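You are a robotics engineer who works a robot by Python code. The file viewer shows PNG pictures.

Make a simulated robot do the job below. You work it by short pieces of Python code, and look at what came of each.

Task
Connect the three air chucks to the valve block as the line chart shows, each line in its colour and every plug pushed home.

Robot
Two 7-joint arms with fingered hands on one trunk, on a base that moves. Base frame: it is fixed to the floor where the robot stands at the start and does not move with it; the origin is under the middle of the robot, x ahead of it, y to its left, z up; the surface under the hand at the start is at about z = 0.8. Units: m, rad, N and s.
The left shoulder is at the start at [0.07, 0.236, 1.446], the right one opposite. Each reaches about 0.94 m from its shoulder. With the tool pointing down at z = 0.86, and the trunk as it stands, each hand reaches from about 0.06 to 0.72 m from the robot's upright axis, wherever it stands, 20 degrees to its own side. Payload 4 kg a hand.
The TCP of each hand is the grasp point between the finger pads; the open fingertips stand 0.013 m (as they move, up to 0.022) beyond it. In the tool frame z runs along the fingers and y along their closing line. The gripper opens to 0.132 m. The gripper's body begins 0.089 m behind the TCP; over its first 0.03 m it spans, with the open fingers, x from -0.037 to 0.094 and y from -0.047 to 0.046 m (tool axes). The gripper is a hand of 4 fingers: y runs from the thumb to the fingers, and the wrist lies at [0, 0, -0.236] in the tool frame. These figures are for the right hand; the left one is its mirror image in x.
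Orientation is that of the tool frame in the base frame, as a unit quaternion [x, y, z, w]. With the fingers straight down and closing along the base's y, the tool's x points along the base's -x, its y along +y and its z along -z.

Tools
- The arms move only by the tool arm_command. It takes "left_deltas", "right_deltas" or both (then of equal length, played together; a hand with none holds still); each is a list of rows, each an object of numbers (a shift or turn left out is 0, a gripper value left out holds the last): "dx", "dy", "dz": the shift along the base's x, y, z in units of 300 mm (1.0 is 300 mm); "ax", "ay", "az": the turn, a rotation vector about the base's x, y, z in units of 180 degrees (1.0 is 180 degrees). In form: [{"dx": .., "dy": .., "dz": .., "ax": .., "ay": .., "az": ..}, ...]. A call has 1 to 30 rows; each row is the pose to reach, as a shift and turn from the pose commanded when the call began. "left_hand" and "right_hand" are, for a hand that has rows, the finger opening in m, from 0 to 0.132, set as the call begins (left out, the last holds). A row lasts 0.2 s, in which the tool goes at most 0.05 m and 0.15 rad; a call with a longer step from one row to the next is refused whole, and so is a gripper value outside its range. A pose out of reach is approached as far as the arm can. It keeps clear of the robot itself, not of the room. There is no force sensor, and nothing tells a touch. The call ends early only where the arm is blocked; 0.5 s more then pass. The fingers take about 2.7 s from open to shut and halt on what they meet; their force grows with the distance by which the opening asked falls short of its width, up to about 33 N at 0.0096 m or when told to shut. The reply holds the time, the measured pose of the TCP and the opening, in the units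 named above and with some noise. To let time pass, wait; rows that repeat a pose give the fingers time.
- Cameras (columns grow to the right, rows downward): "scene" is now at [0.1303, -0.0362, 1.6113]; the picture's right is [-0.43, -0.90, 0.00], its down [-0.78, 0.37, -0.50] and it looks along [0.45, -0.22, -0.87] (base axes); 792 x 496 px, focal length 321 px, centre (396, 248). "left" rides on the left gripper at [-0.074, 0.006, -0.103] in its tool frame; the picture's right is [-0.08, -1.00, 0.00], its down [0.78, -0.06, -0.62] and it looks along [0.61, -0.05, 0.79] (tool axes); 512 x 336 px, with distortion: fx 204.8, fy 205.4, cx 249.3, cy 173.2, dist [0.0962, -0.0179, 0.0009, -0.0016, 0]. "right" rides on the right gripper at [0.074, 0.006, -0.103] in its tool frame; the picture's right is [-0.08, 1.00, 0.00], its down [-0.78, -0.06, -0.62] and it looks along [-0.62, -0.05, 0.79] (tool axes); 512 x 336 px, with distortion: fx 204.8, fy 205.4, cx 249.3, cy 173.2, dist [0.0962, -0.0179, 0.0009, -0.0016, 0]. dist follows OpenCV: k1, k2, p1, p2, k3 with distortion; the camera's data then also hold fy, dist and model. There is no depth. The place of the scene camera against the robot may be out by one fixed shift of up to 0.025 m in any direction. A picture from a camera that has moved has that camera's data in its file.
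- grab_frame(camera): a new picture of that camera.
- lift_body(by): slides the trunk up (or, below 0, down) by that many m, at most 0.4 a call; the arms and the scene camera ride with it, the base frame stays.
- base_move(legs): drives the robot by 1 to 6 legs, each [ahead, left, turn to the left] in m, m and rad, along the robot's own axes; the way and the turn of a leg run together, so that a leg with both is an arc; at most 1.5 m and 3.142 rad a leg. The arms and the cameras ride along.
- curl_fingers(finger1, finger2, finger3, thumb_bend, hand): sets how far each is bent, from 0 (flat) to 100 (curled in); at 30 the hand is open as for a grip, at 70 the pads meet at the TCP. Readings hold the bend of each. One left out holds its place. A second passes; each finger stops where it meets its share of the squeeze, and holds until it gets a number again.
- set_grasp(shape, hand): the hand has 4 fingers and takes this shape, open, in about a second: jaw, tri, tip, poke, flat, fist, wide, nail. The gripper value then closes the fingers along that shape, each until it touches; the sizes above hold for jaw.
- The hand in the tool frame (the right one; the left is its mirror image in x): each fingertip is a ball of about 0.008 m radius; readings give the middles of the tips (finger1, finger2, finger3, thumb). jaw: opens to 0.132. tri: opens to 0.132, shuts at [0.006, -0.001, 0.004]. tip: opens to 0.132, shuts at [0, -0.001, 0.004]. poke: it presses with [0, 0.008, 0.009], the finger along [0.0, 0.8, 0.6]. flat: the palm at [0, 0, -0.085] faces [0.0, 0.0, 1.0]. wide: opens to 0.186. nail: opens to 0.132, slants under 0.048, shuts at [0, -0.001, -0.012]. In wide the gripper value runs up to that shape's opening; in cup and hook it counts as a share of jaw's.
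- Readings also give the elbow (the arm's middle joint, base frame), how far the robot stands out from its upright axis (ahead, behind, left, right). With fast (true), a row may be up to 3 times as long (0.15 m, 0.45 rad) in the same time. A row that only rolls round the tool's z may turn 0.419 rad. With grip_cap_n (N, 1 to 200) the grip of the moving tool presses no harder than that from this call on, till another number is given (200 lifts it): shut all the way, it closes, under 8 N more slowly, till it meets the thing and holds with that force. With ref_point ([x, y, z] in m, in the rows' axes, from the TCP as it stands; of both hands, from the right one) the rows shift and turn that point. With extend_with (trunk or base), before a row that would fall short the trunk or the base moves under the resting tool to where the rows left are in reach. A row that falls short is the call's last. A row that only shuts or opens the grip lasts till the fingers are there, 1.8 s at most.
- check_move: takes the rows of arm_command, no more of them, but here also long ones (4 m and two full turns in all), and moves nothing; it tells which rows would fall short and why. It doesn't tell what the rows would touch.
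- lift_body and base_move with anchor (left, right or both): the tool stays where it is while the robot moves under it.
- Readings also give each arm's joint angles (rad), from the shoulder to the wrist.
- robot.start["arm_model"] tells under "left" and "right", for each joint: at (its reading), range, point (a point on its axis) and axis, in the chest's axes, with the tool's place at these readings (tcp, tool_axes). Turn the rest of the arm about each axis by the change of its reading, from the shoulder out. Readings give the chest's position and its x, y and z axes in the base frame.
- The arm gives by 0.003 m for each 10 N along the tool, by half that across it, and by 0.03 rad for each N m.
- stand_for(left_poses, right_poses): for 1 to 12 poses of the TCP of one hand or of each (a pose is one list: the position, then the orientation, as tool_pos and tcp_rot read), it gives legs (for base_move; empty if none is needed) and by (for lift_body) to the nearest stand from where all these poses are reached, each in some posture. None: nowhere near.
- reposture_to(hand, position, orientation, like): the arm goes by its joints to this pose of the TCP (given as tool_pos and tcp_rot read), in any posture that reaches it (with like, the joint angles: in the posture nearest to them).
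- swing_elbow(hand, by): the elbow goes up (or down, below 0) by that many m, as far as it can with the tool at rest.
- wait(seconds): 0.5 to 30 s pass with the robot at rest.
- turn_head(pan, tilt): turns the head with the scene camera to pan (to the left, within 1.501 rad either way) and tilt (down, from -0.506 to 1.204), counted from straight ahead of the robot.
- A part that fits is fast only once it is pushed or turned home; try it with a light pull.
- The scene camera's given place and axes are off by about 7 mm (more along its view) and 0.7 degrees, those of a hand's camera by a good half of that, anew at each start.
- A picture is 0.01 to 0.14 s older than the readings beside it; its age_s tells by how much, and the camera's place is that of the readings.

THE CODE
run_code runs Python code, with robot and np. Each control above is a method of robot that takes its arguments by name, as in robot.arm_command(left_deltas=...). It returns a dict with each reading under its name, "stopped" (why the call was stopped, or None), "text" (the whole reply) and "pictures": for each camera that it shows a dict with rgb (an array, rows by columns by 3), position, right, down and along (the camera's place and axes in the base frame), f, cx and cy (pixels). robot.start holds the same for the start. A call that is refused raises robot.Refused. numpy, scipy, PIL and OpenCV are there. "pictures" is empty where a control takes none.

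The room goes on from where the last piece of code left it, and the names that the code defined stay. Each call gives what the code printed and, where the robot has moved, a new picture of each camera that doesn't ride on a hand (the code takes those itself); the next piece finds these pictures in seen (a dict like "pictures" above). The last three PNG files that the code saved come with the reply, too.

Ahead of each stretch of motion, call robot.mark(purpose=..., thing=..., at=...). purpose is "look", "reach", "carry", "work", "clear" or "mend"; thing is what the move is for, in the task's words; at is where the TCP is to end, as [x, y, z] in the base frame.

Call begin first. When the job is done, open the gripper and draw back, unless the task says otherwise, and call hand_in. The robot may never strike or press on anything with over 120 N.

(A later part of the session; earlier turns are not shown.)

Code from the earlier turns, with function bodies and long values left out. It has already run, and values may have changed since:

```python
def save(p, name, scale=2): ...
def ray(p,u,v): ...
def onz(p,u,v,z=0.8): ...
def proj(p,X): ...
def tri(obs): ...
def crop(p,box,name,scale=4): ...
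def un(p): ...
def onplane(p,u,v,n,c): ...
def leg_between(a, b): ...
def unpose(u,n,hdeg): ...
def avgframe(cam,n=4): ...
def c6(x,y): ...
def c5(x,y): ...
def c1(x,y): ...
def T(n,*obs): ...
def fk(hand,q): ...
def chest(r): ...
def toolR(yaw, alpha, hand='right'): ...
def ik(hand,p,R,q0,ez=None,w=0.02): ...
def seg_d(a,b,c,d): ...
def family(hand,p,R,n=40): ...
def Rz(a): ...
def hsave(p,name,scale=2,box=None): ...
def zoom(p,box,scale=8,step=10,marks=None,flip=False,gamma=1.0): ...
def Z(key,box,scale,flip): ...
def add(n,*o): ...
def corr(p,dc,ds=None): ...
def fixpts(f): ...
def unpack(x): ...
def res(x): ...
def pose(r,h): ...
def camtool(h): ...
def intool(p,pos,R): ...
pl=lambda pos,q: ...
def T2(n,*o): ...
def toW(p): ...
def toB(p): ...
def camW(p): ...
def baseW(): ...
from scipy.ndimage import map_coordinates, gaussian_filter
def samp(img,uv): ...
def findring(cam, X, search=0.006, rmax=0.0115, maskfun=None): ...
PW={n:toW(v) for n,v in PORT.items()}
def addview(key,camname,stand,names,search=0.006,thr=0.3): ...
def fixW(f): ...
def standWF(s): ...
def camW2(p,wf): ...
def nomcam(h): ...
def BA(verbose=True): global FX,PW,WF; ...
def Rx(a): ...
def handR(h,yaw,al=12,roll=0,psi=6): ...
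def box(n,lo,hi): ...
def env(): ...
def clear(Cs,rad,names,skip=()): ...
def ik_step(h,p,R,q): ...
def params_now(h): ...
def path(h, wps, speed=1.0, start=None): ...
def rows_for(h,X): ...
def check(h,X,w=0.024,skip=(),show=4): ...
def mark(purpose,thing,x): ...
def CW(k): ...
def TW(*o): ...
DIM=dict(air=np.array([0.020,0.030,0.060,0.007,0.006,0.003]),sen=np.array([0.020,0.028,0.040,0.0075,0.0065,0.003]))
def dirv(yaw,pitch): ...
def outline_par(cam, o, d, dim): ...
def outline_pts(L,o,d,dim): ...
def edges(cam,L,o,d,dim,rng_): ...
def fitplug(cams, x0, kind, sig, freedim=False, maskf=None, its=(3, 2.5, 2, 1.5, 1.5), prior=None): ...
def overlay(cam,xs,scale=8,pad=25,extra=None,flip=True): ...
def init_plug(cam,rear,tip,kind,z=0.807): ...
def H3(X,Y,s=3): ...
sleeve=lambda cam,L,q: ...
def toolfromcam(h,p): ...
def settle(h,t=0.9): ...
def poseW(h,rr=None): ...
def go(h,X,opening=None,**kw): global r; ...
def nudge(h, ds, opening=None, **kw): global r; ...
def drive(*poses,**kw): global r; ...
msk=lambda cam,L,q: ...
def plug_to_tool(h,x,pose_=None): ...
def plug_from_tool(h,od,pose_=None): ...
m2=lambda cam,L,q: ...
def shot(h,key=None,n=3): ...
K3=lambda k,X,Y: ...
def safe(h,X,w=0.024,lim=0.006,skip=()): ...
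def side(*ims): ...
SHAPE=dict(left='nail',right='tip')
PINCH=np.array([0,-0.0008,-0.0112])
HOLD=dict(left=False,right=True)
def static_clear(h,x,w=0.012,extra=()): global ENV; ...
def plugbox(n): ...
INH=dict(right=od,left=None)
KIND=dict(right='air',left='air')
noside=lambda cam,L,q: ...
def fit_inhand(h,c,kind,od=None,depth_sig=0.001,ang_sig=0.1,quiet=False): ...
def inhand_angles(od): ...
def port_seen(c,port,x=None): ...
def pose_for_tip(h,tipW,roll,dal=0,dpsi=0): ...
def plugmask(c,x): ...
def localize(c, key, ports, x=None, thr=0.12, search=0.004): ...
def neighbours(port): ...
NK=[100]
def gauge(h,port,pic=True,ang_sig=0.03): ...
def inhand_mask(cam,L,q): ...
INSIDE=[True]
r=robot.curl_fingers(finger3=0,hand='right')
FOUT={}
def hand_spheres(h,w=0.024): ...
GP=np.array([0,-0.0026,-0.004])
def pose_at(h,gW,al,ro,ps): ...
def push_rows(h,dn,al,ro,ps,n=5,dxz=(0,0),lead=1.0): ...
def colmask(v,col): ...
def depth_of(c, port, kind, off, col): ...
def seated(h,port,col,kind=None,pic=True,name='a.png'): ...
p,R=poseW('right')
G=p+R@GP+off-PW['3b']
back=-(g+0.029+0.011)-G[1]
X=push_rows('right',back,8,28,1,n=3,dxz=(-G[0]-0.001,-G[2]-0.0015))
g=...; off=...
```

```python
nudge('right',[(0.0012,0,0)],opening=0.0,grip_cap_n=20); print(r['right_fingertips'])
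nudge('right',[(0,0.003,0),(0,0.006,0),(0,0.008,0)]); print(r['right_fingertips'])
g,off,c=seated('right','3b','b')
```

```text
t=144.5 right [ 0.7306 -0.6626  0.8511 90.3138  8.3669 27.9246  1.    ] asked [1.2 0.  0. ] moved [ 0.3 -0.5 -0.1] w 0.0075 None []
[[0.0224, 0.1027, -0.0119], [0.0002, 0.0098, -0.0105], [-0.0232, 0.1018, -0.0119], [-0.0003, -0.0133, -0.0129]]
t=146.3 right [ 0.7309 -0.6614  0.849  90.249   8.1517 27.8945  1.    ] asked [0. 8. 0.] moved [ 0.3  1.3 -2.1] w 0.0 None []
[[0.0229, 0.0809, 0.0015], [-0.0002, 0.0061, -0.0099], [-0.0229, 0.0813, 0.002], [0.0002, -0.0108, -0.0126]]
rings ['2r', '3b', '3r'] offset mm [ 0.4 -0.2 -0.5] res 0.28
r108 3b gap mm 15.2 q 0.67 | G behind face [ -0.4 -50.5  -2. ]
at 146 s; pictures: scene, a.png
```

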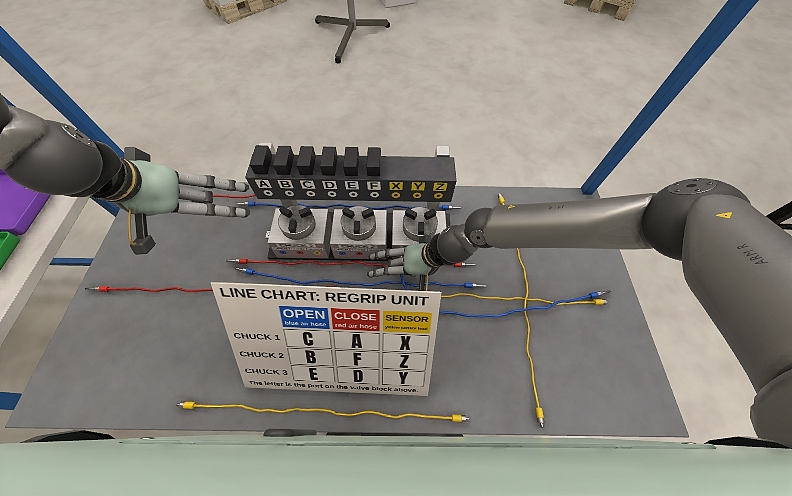

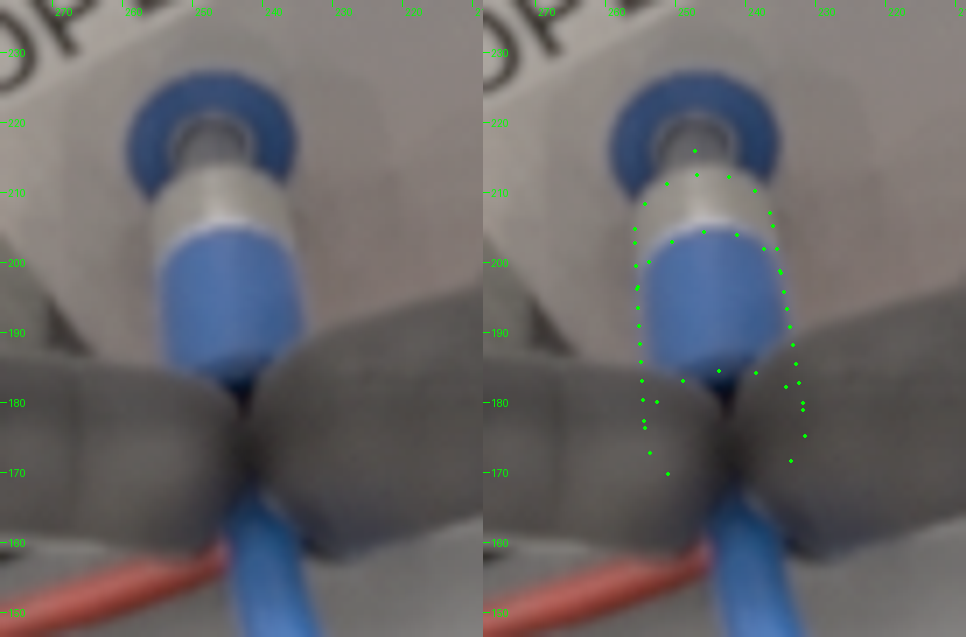

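```python
GB=np.array([0,-0.0022,-0.0113])   # middle between the two fingertip balls
nudge('right',[(0,-0.005,0),(0,-0.010,0)],opening=0.012,grip_cap_n=200); print(r['right_fingertips'])
g,off,c=seated('right','3b','b',name='b.png')
p,R=poseW('right'); G=p+R@GB+off-PW['3b']; print('balls',G*1000)
nudge('right',[(-G[0]+0.0005,0,-G[2])]*2,opening=0.008); print(r['right_fingertips'])
g,off,c=seated('right','3b','b'); p,R=poseW('right'); G=p+R@GB+off-PW['3b']; print('balls',G*1000)
```

```text
t=147.3 right [ 0.7314 -0.6651  0.8509 90.2385  8.5001 27.9768  1.    ] asked [  0. -10.   0.] moved [ 0.5 -3.7  1.9] w 0.0126 None []
[[0.0236, 0.0992, -0.0093], [-0.0002, 0.0144, -0.0112], [-0.0229, 0.0983, -0.0089], [0.0003, -0.0164, -0.0131]]
rings ['2b', '2r', '3b', '3r'] offset mm [ 0.2 -0.4 -1.2] res 0.28
r109 3b gap mm 14.0 q 0.61 | G behind face [ -0.1 -54.4  -0.9]
balls [  2.9464 -55.4493   5.6898]
t=148.2 right [ 0.7287 -0.6662  0.8443 90.2628  8.4456 27.9161  1.    ] asked [-2.4  0.  -5.7] moved [-2.7 -1.1 -6.6] w 0.0086 None []
[[0.0236, 0.0992, -0.0093], [0.0002, 0.01, -0.012], [-0.0227, 0.1009, -0.0112], [-0.0001, -0.0146, -0.0135]]
rings ['2b', '2r', '3b', '3r'] offset mm [ 0.7 -0.7 -0.9] res 0.29
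r110 3b gap mm 14.0 q 0.64 | G behind face [ -2.3 -55.7  -7.1]
balls [  0.7094 -56.8052  -0.5337]
at 148 s; pictures: scene, b.png, a.png
```

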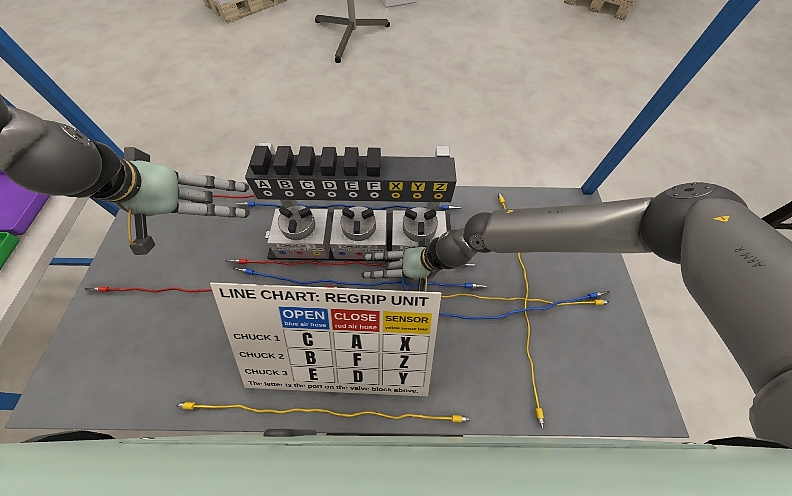

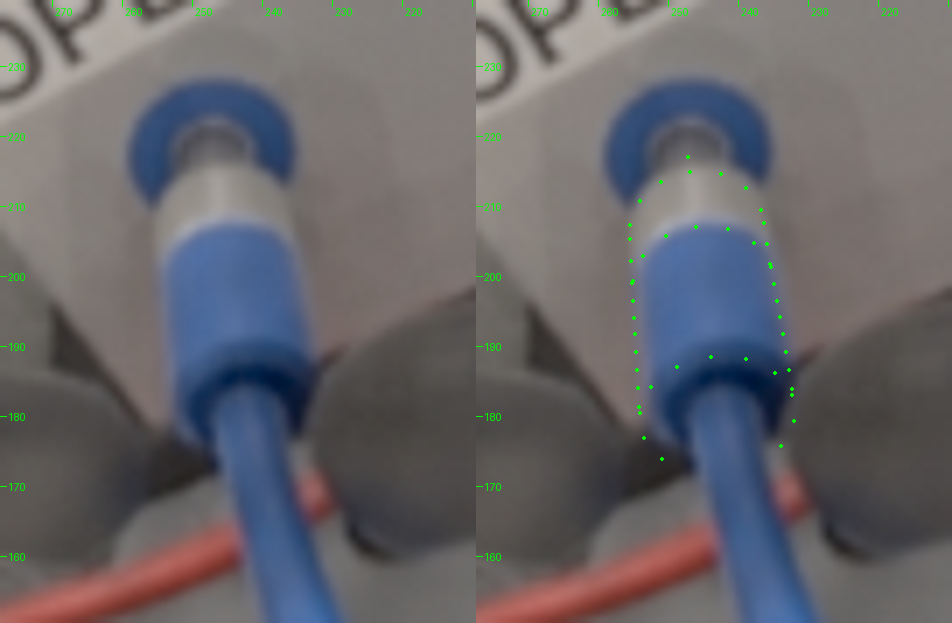

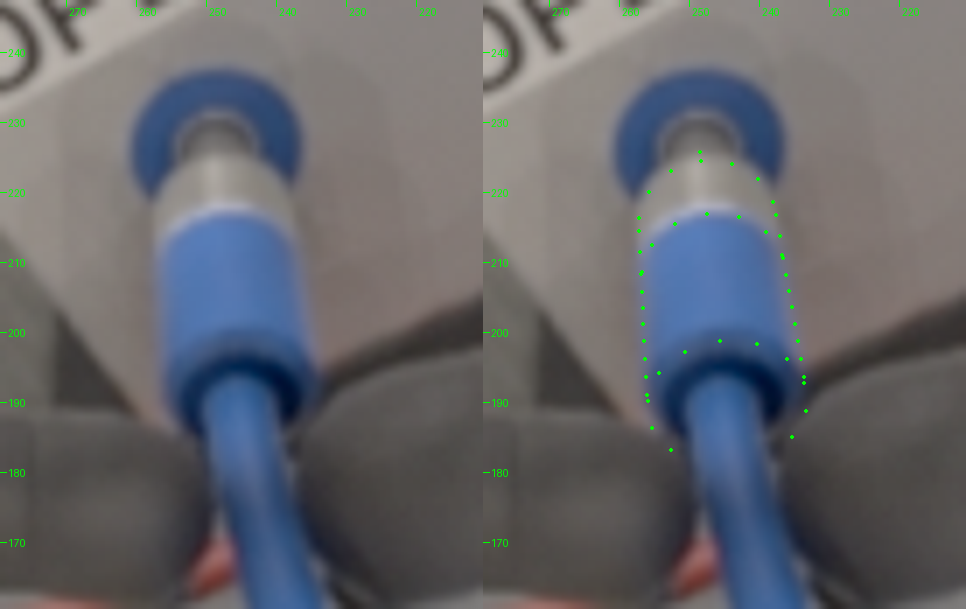

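```python
nudge('right',[(0,0.004,0),(0,0.007,0),(0,0.0095,0),(0,0.012,0)]); print(r['right_fingertips'])
g,off,c=seated('right','3b','b'); p,R=poseW('right'); G=p+R@GB+off-PW['3b']; print('balls',G*1000)
```

```text
t=149.5 right [ 0.7283 -0.6548  0.8442 90.2264  8.3946 27.882   1.    ] asked [ 0. 12.  0.] moved [-0.4 11.4 -0.1] w 0.0087 None []
[[0.023, 0.0967, -0.008], [0.0, 0.0126, -0.0113], [-0.0228, 0.1019, -0.012], [0.0001, -0.0142, -0.0117]]
rings ['2r', '3b', '3r'] offset mm [ 1.2 -0.7 -0.9] res 0.25
r111 3b gap mm 13.8 q 0.68 | G behind face [ -2.2 -44.4  -7.2]
balls [  0.8695 -45.4646  -0.663 ]
at 150 s; pictures: scene, a.png
```

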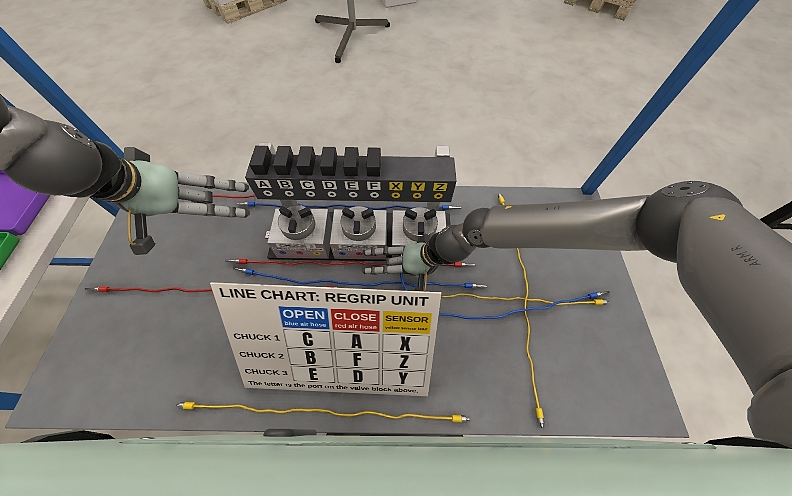

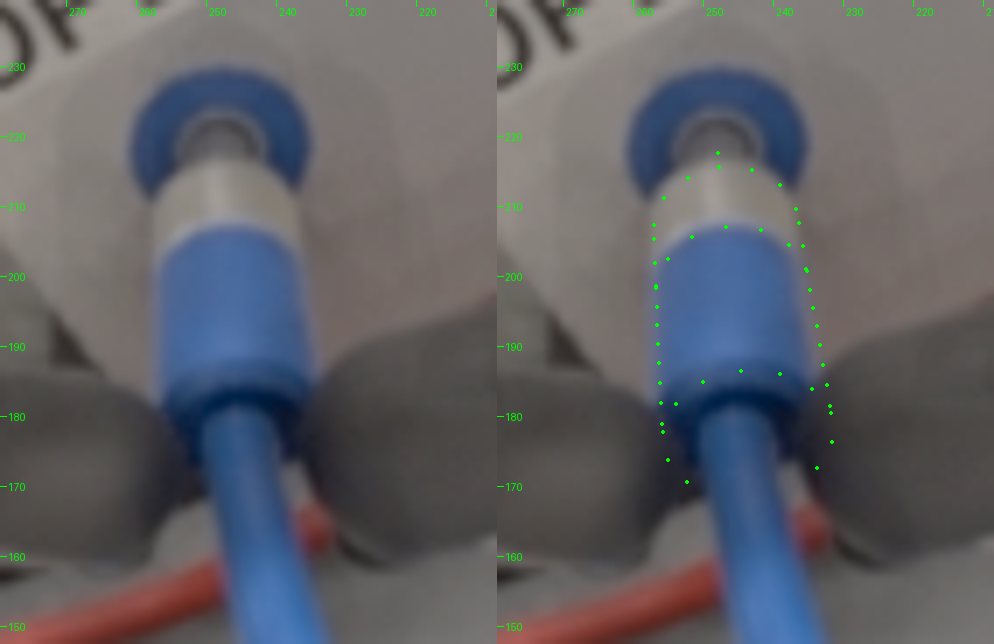

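```python
nudge('right',[(0,0,0)]*2,opening=0.001); print(r['right_fingertips'])
g,off,c=seated('right','3b','b'); p,R=poseW('right'); G=p+R@GB+off-PW['3b']; print('balls',G*1000)
```

```text
t=150.6 right [ 0.7308 -0.6561  0.8419 90.1492  8.2466 27.8747  1.    ] asked [0 0 0] moved [ 2.5 -1.3 -2.3] w 0.0047 None []
[[0.0231, 0.0852, 0.0005], [0.0001, 0.0076, -0.0134], [-0.0235, 0.0889, -0.002], [0.0004, -0.0103, -0.0143]]
rings ['2r', '3b', '3r'] offset mm [-1.4 -0.5  0.4] res 0.38
r112 3b gap mm 11.8 q 0.64 | G behind face [ -2.3 -45.5  -8.3]
balls [  0.787  -46.5615  -1.6907]
at 151 s; pictures: scene, a.png
```

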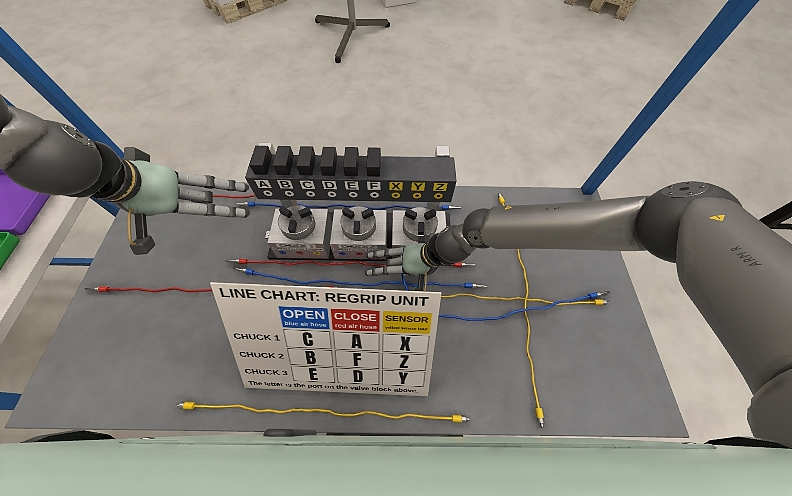

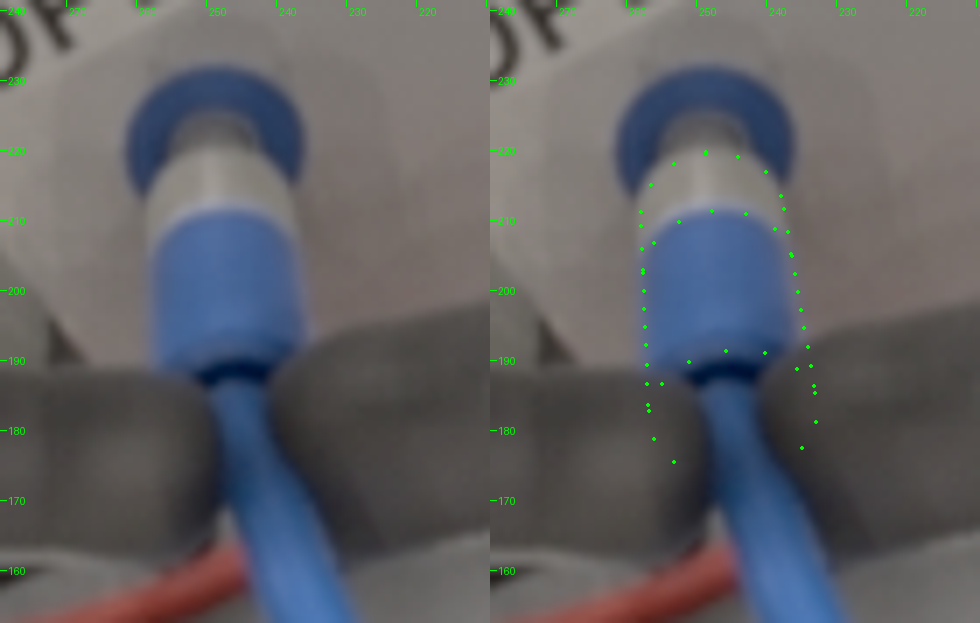

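```python
nudge('right',[(0,0.002,0),(0,0.004,0),(0,0.005,0)]); print(r['right_fingertips'])
g,off,c=seated('right','3b','b'); p,R=poseW('right'); G=p+R@GB+off-PW['3b']; print('balls',G*1000)
```

```text
t=151.5 right [ 0.7297 -0.6546  0.8428 90.2139  8.2223 27.9096  1.    ] asked [0. 5. 0.] moved [-1.2  1.4  0.9] w 0.0047 None []
[[0.0229, 0.0773, 0.0042], [0.0001, 0.0076, -0.0134], [-0.0227, 0.0807, 0.0028], [0.0004, -0.0103, -0.0143]]
rings ['2r', '3b', '3r'] offset mm [-0.3 -0.9 -1. ] res 0.21
r113 3b gap mm 11.4 q 0.64 | G behind face [ -2.3 -44.5  -8.8]
balls [  0.7717 -45.5712  -2.2112]
at 151 s; pictures: scene, a.png
```

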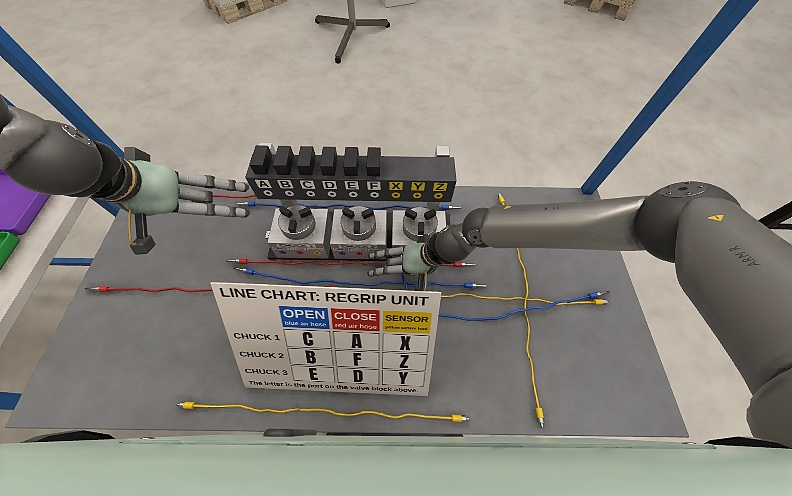

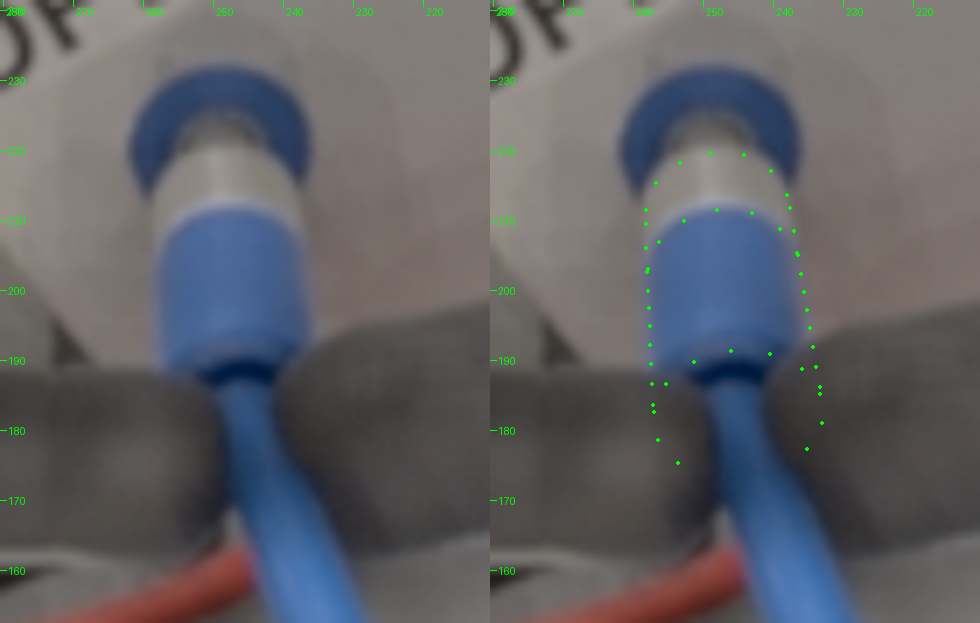

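```python
nudge('right',[(0,-0.003,0.0007),(0,-0.006,0.0015)],grip_cap_n=8); print(r['right_fingertips'])
g,off,c=seated('right','3b','b',name='b.png'); p,R=poseW('right'); G=p+R@GB+off-PW['3b']; print('balls',G*1000)
nudge('right',[(0,-0.002,0),(0,-0.004,0),(0,-0.005,0)]); print(r['right_fingertips'])
g,off,c=seated('right','3b','b'); p,R=poseW('right'); G=p+R@GB+off-PW['3b']; print('balls',G*1000)
```

```text
t=152.3 right [ 0.7285 -0.6555  0.844  90.0951  8.3384 27.9242  1.    ] asked [ 0.  -6.   1.5] moved [-1.2 -0.8  1.2] w 0.0032 None []
[[0.0232, 0.076, 0.0038], [0.0001, 0.0076, -0.0118], [-0.0229, 0.0774, 0.0037], [0.0002, -0.011, -0.0132]]
rings ['2r', '3b', '3r'] offset mm [ 1.2 -0.3 -0.4] res 0.3
r114 3b gap mm 11.0 q 0.66 | G behind face [ -2.  -44.7  -7. ]
balls [  1.0629 -45.7622  -0.4126]
t=153.4 right [ 0.729  -0.6566  0.8462 90.1141  8.5503 27.9581  1.    ] asked [ 0. -5.  0.] moved [ 0.5 -1.2  2.2] w 0.0027 None []
[[0.0231, 0.0798, 0.0033], [0.0001, 0.0088, -0.0108], [-0.0231, 0.0816, 0.002], [0.0005, -0.0118, -0.0128]]
rings ['2r', '3b', '3r'] offset mm [ 0.4 -0.2 -1.2] res 0.18
r115 3b gap mm 11.0 q 0.66 | G behind face [ -2.3 -45.8  -5.6]
balls [  0.7756 -46.8442   0.9844]
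at 153 s; pictures: scene, b.png, a.png
```

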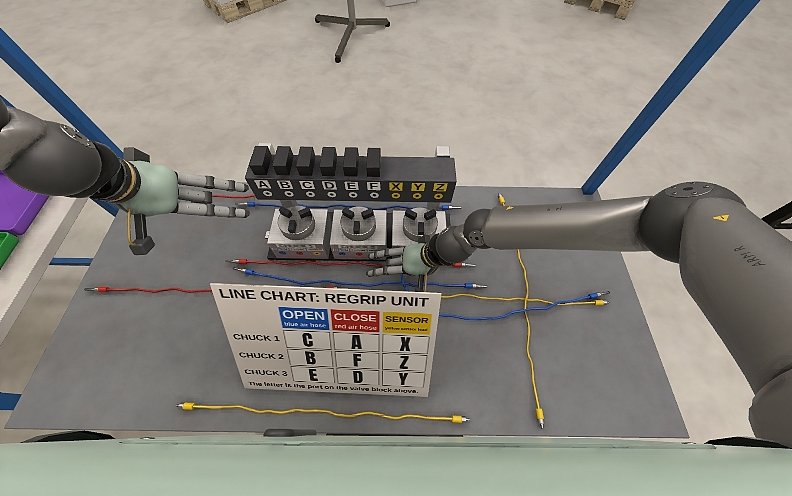

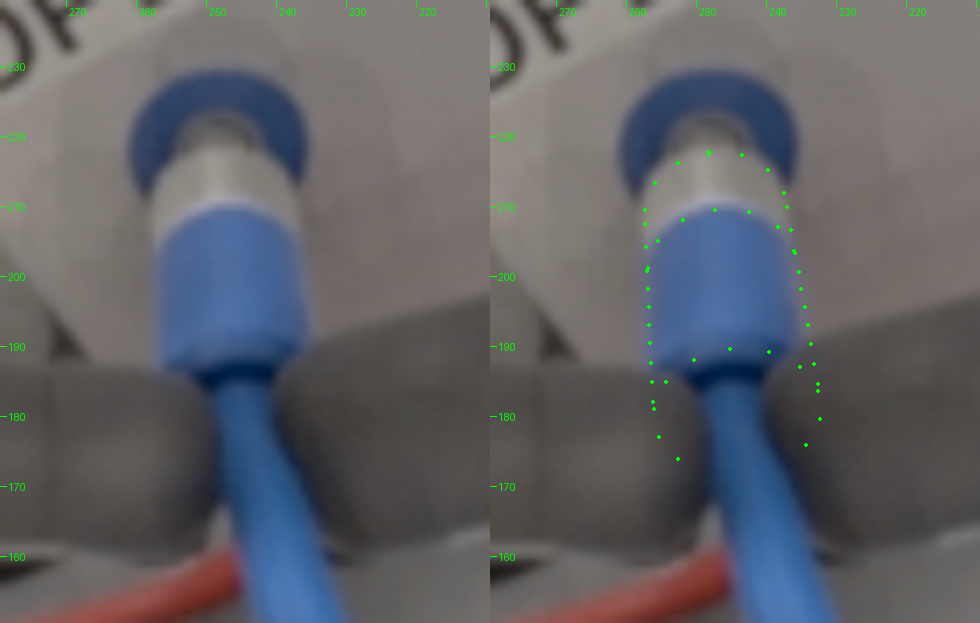

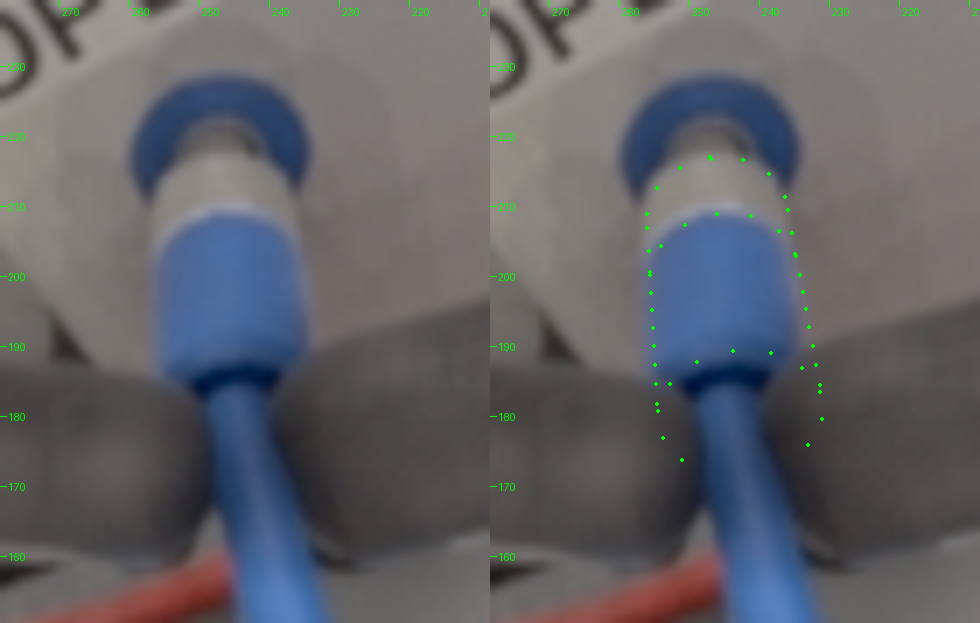

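```python
nudge('right',[(0,0.003,0)],opening=0.02,grip_cap_n=200)
g,off,c=seated('right','3b','b',name='b.png')
a=params_now('right')
X=path('right',[(a[0]+0.018,a[1]-0.002,a[2]+0.035,90,6,24,1),(a[0]+0.022,a[1]+0.0,a[2]+0.065,90,-5,15,1)],speed=0.7)
HOLD['right']=False
if safe('right',X,0.02,0.004):
    mark('clear','blue air hose plug',X[-1]); go('right',X)
    g,off,c=seated('right','3b','b'); hsave(c,'r.png',2)
```

```text
t=154.2 right [ 0.7281 -0.6561  0.8456 90.3163  8.4899 27.8702  1.    ] asked [0. 3. 0.] moved [-0.9  0.6 -0.5] w 0.0179 None []
rings ['2b', '2r', '3b', '3r'] offset mm [ 0.2 -1.  -0.2] res 0.25
r116 3b gap mm 12.0 q 0.67 | G behind face [ -3.4 -46.   -5.1]
rows 6 ikerr 0.0 q [ 1.32  0.3  -1.99  1.34 -0.86  0.08  1.03] elb [ 1.03 -0.76  1.35] | blocks:f3@0 20, chuck:f3@0 30, bar:box@5 31, table:thumb@0 38
t=155.8 right [ 0.75   -0.6557  0.9098 89.9518 -5.2544 14.9828  1.    ] err mm [-0.1  0.4 -0.8] w 0.0205 elb [ 1.04 -0.76  1.35] q [ 1.33  0.31 -2.    1.38 -0.85  0.07  1.05] []
rings ['2b', '2r'] offset mm [ 0.2 -1.1 -0.4] res 0.09
r117 3b gap mm 11.6 q 0.79 | G behind face [ 20.1 -47.4  58.6]
at 156 s; pictures: scene, b.png, a.png, r.png
```

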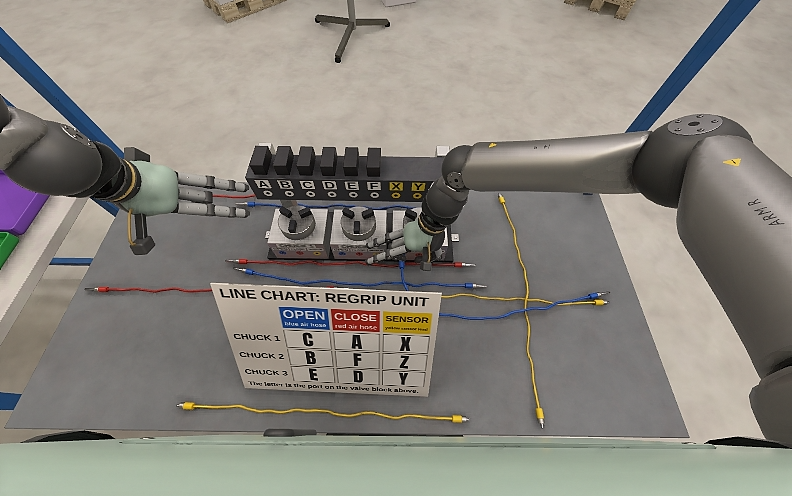

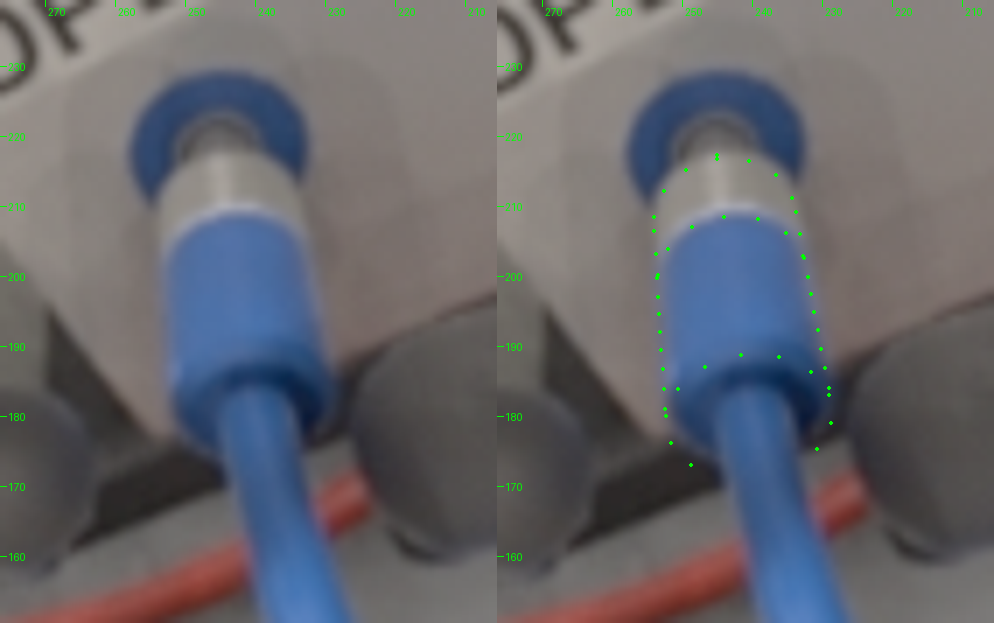

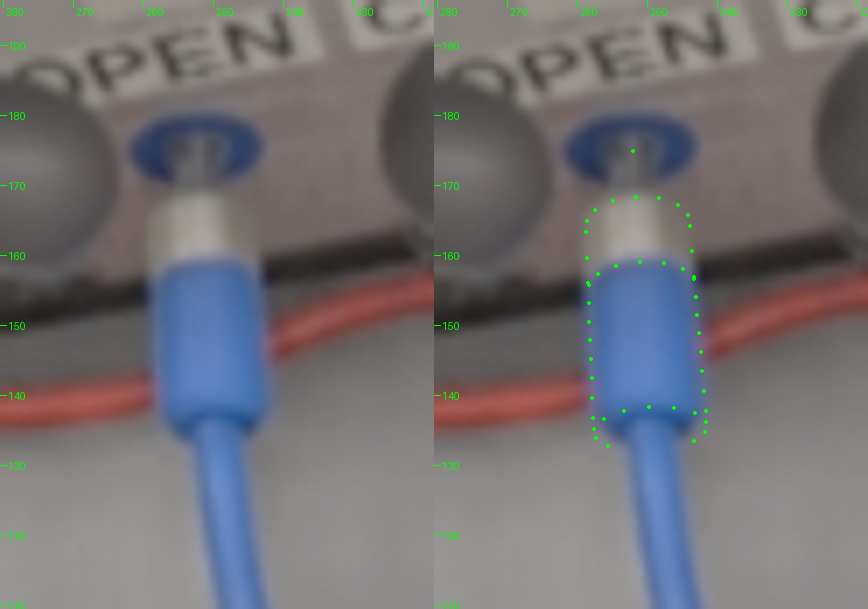

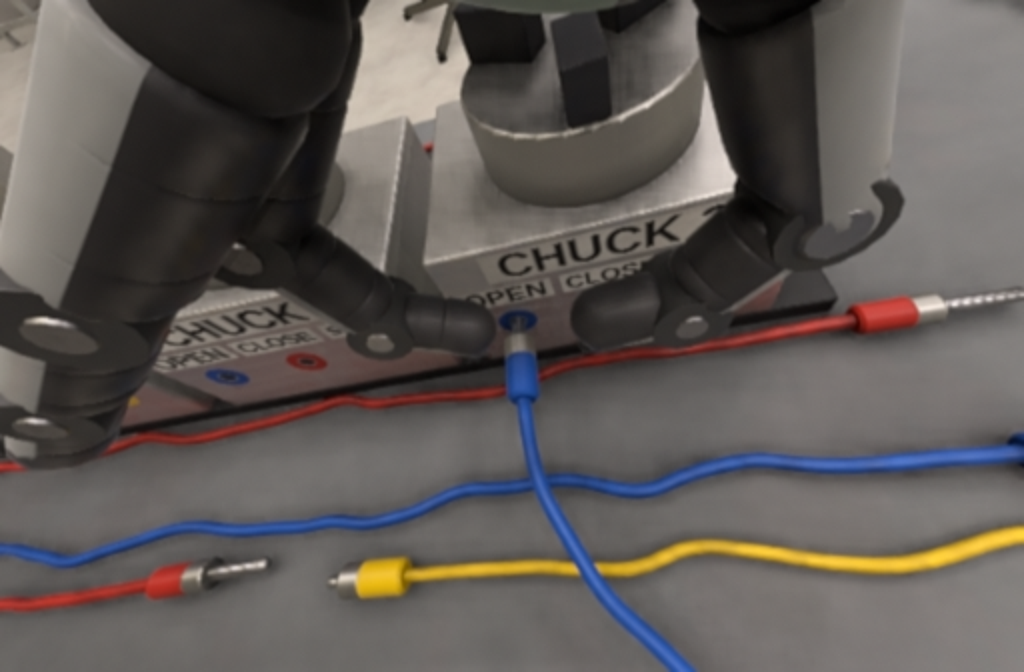

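```python
def pose_balls(h,gW,al,ro,ps=1):
    R=handR(h,90,al,ro,ps); return np.r_[gW-R@GB+R@PINCH,90,al,ro,ps]
T0=PW['3b']-np.array([0.0003,-0.0008,-0.0005])
X=path('right',[pose_balls('right',T0+[0.015,-0.052,0.028],6,24),pose_balls('right',T0+[0.0008,-0.051,0],8,28)],speed=0.6)
if safe('right',X,0.02,0.004):
    mark('work','blue air hose plug',X[-1]); go('right',X,0.014)
    g,off,c=seated('right','3b','b',pic=False); p,R=poseW('right'); G=p+R@GB+off-PW['3b']; print('balls',G*1000)
    nudge('right',[(0.0008-G[0],0,-G[2])],opening=0.002)
    g,off,c=seated('right','3b','b',name='b.png'); p,R=poseW('right'); G=p+R@GB+off-PW['3b']; print('balls',G*1000)
    f=-G[1]-(g+0.029+0.0055)
    R_=handR('right',90,8,28,1); ey,ez=R_[:,1],-R_[:,2]; base=np.array([0,f+0.005,0.002])
    ds=[np.array([0,f+0.002,0.0007]),base]+[base+0.001*(a*ey+b*ez) for a,b in[(0,2),(0,-2),(0,0),(2,0),(-2,0),(1,1),(-1,1),(-1,-1),(1,-1),(0,0)]]
    nudge('right',ds)
    g,off,c=seated('right','3b','b'); p,R=poseW('right'); G=p+R@GB+off-PW['3b']; print('balls',G*1000)
```

```text
rows 6 ikerr 0.0002 q [ 1.12  0.41 -2.01  1.39 -0.4  -0.12  0.88] elb [ 1.07 -0.8   1.29] | blocks:f3@5 21, table:thumb@5 23, chuck:f3@5 33, bar:box@0 36
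t=157.4 right [ 0.7287 -0.6604  0.8445 89.723   8.0475 27.9082  1.    ] err mm [-0.4 -0.2 -0. ] w 0.0124 elb [ 1.07 -0.8   1.29] q [ 1.12  0.41 -2.02  1.4  -0.39 -0.13  0.89] []
rings ['2b', '2r', '3b', '3r'] offset mm [ 1.2 -0.4 -0.4] res 0.32
r118 3b gap mm 12.2 q 0.64 | G behind face [ -1.8 -49.7  -6.4]
balls [  1.2457 -50.7658   0.121 ]
t=158.5 right [ 0.7282 -0.6605  0.8448 89.7794  8.0822 27.902   1.    ] asked [-0.4  0.  -0.1] moved [-0.5 -0.   0.3] w 0.0006 None []
rings ['2r', '3b', '3r'] offset mm [ 1.1 -0.3 -0.4] res 0.24
r119 3b gap mm 12.4 q 0.63 | G behind face [ -2.4 -49.8  -6.1]
balls [  0.6764 -50.7996   0.481 ]
t=162.1 right [ 0.7289 -0.6567  0.8445 89.7463  7.736  27.7959  1.    ] asked [0.  8.9 2. ] moved [ 0.7  3.7 -0.3] w 0.0001 None []
rings ['3b', '3r'] offset mm [ 0.9 -1.4  0.3] res 0.23
r120 3b gap mm 10.2 q 0.64 | G behind face [ -1.8 -47.2  -5.7]
balls [  1.212  -48.1923   0.832 ]
at 162 s; pictures: scene, b.png, a.png
```

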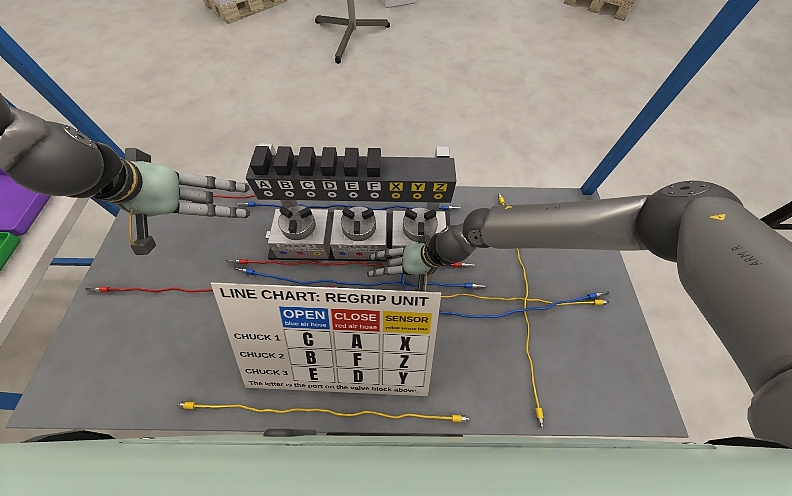

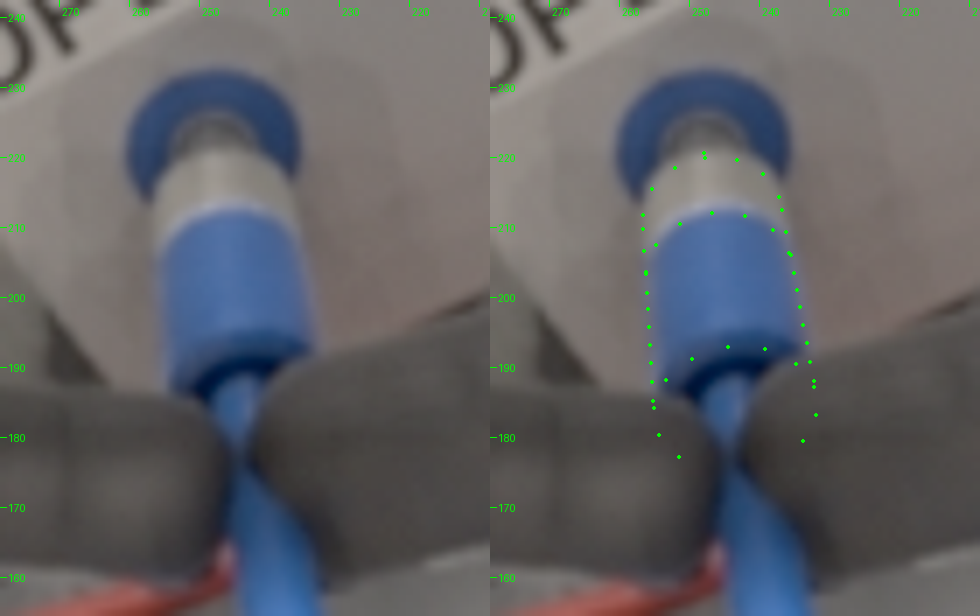

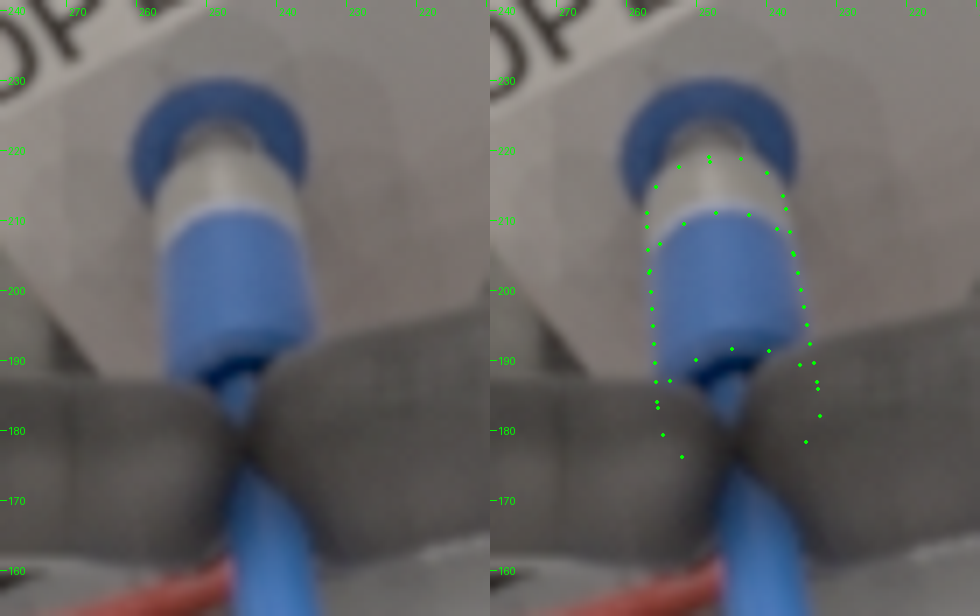

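```python
base=np.array([0,0.0032,0.0005])
nudge('right',[base*0.5,base]+[base+0.001*(a*ey+b*ez) for a,b in[(0,-2),(0,1.5),(1.5,0),(-1.5,0),(0,0)]])
g,off,c=seated('right','3b','b'); p,R=poseW('right'); G=p+R@GB+off-PW['3b']; print('balls',G*1000,r['right_fingertips'])
```

```text
t=163.9 right [ 0.7291 -0.656   0.8459 89.8136  7.8225 27.8093  1.    ] asked [0.  3.2 0.5] moved [0.2 0.8 1.4] w 0.0001 None []
rings ['2r', '3b', '3r'] offset mm [ 0.9 -0.1 -1.1] res 0.18
r121 3b gap mm 8.2 q 0.63 | G behind face [ -1.6 -45.   -5.8]
balls [  1.3825 -46.0389   0.8213] [[0.0233, 0.0802, 0.0028], [-0.0001, 0.007, -0.0121], [-0.0232, 0.0775, 0.0042], [-0.0002, -0.0091, -0.0127]]
at 164 s; pictures: scene, a.png
```

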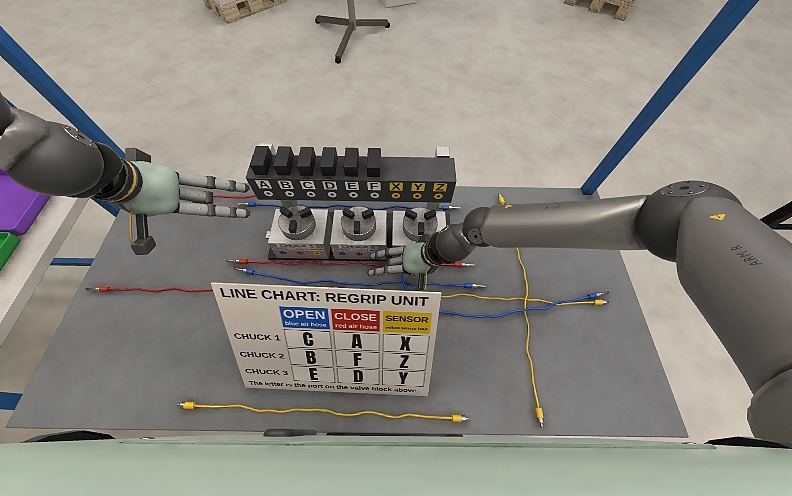

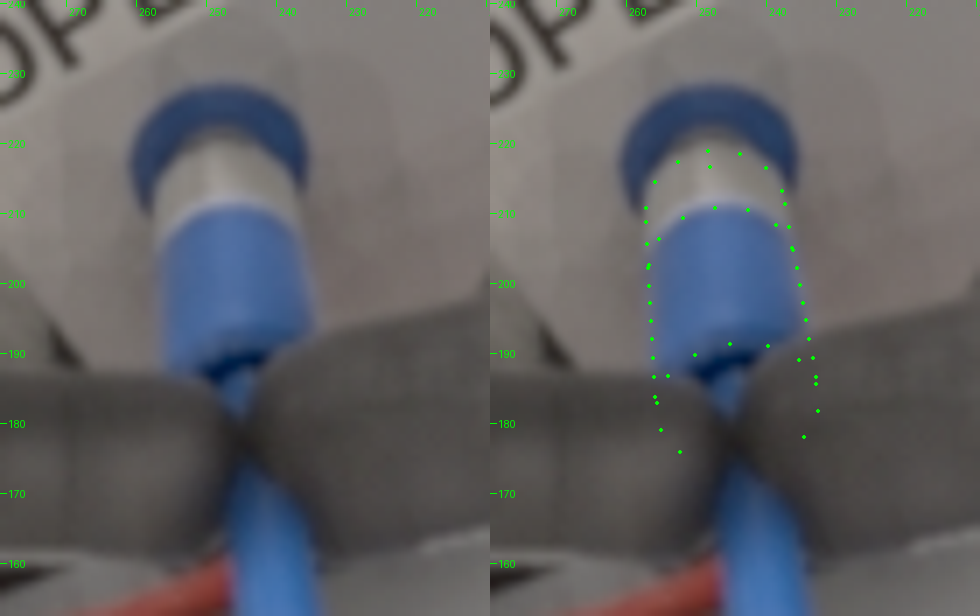

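```python
def state(h,port,col,pic=False,name='a.png'):
    g,off,c=seated(h,port,col,pic=pic,name=name); p,R=poseW(h); G=p+R@GB+off-PW[port]; print('   balls',np.round(G*1000,1),'in hand axes y,up',np.round([G@R[:,1]*1000,-(G*[1,0,1])@R[:,2]*1000],1),r[h+'_fingertips'][1],r[h+'_fingertips'][3]); return g,G
nudge('right',[-0.002*ez*[1,0,1]]*2); g,G=state('right','3b','b',True)
```

```text
t=164.4 right [ 0.7291 -0.6555  0.8439 89.8715  7.9041 27.9404  1.    ] asked [-0.9  0.  -1.7] moved [-0.   0.5 -2. ] w 0.0001 None []
rings ['2r', '3b', '3r'] offset mm [ 0.4 -0.1 -0.4] res 0.36
r122 3b gap mm 9.2 q 0.64 | G behind face [ -2.2 -44.6  -7. ]
   balls [  0.8 -45.6  -0.5] in hand axes y,up [-0.2 -0. ] [-0.0001, 0.007, -0.0121] [-0.0002, -0.0091, -0.0127]
at 164 s; pictures: scene, a.png
```

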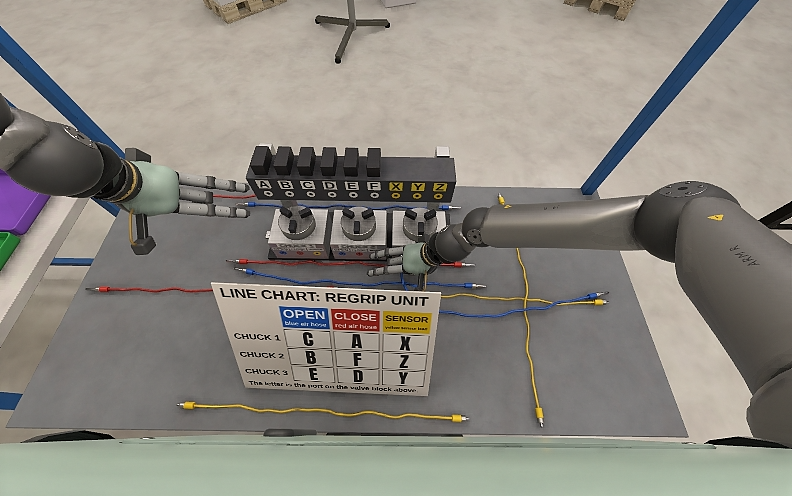

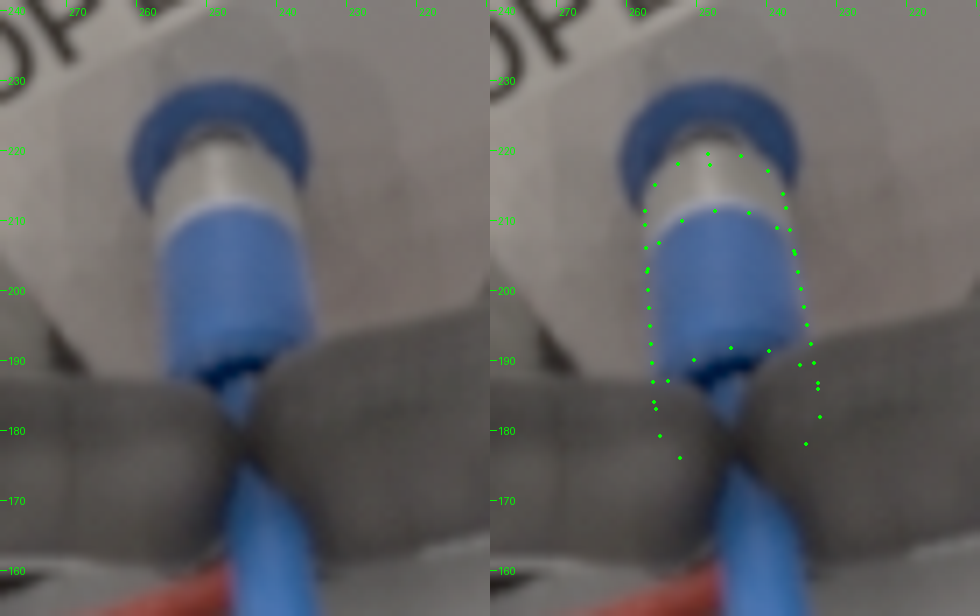

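```python
nudge('right',[(0,-0.005,-0.0003),(0,-0.009,-0.0005),(0,-0.011,-0.0005)],opening=0.018); g,G=state('right','3b','b',True)
```

```text
t=165.5 right [ 0.7291 -0.661   0.844  89.7584  8.0869 27.8948  1.    ] asked [  0.  -11.   -0.5] moved [ 0.1 -5.4  0.1] w 0.0187 None []
rings ['2b', '2r', '3b', '3r'] offset mm [-0.3  0.2  0.8] res 0.37
r123 3b gap mm 8.6 q 0.61 | G behind face [ -2.8 -49.8  -5.7]
   balls [  0.2 -50.8   0.8] in hand axes y,up [0.9 0.8] [-0.0001, 0.0176, -0.0116] [-0.0003, -0.0197, -0.0129]
at 165 s; pictures: scene, a.png
```

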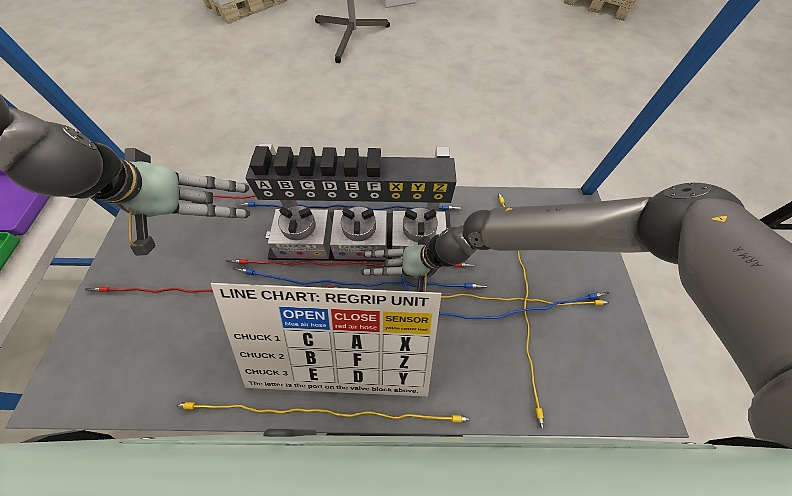

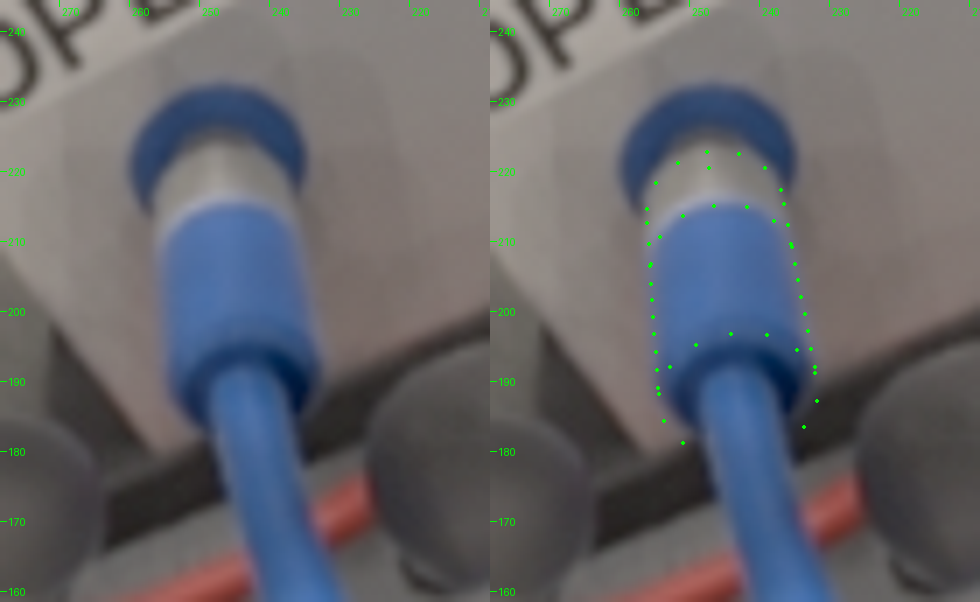

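```python
def wig(h,dn,n,up=0.002,amp=0.001,roll=28):
    R_=handR(h,90,8,roll,1); ey=R_[:,1]*[1,0,1]; ez=-R_[:,2]*[1,0,1]; o=[]
    pat=[(0,1),(1,0),(0,-1),(-1,0)]
    for i in range(n):
        t=(i+1)/n; a,b=pat[i%4] if i<n-1 else (0,0)
        o.append(np.array([0,dn*t,up*min(1,t*2)])+amp*(a*ey+b*ez))
    return o
nudge('right',[(0.0005,0,-0.0005)],opening=0.002)
nudge('right',[np.array([0,0.005,0]),np.array([0,0.009,0.001])]+[np.array([0,0.009,0.001])+d for d in wig('right',0.009,8,up=0.0007)])
g,G=state('right','3b','b',True)
```

```text
t=167.0 right [ 0.7283 -0.6603  0.845  89.7513  8.0434 27.927   1.    ] asked [ 0.5  0.  -0.5] moved [-0.9  0.7  1. ] w 0.0002 None []
t=169.4 right [ 0.7275 -0.649   0.8441 89.9051  7.7679 27.8356  1.    ] asked [ 0.  18.   1.7] moved [-0.7 11.3 -0.8] w 0.0002 None []
rings ['2r', '3b', '3r'] offset mm [ 0.8 -0.8 -0.1] res 0.21
r124 3b gap mm 0.8 q 0.58 | G behind face [ -3.3 -38.7  -6.5]
   balls [ -0.3 -39.7   0.1] in hand axes y,up [ 0.9 -0.1] [0.0001, 0.0063, -0.0117] [0.0001, -0.0099, -0.0133]
at 170 s; pictures: scene, a.png
```

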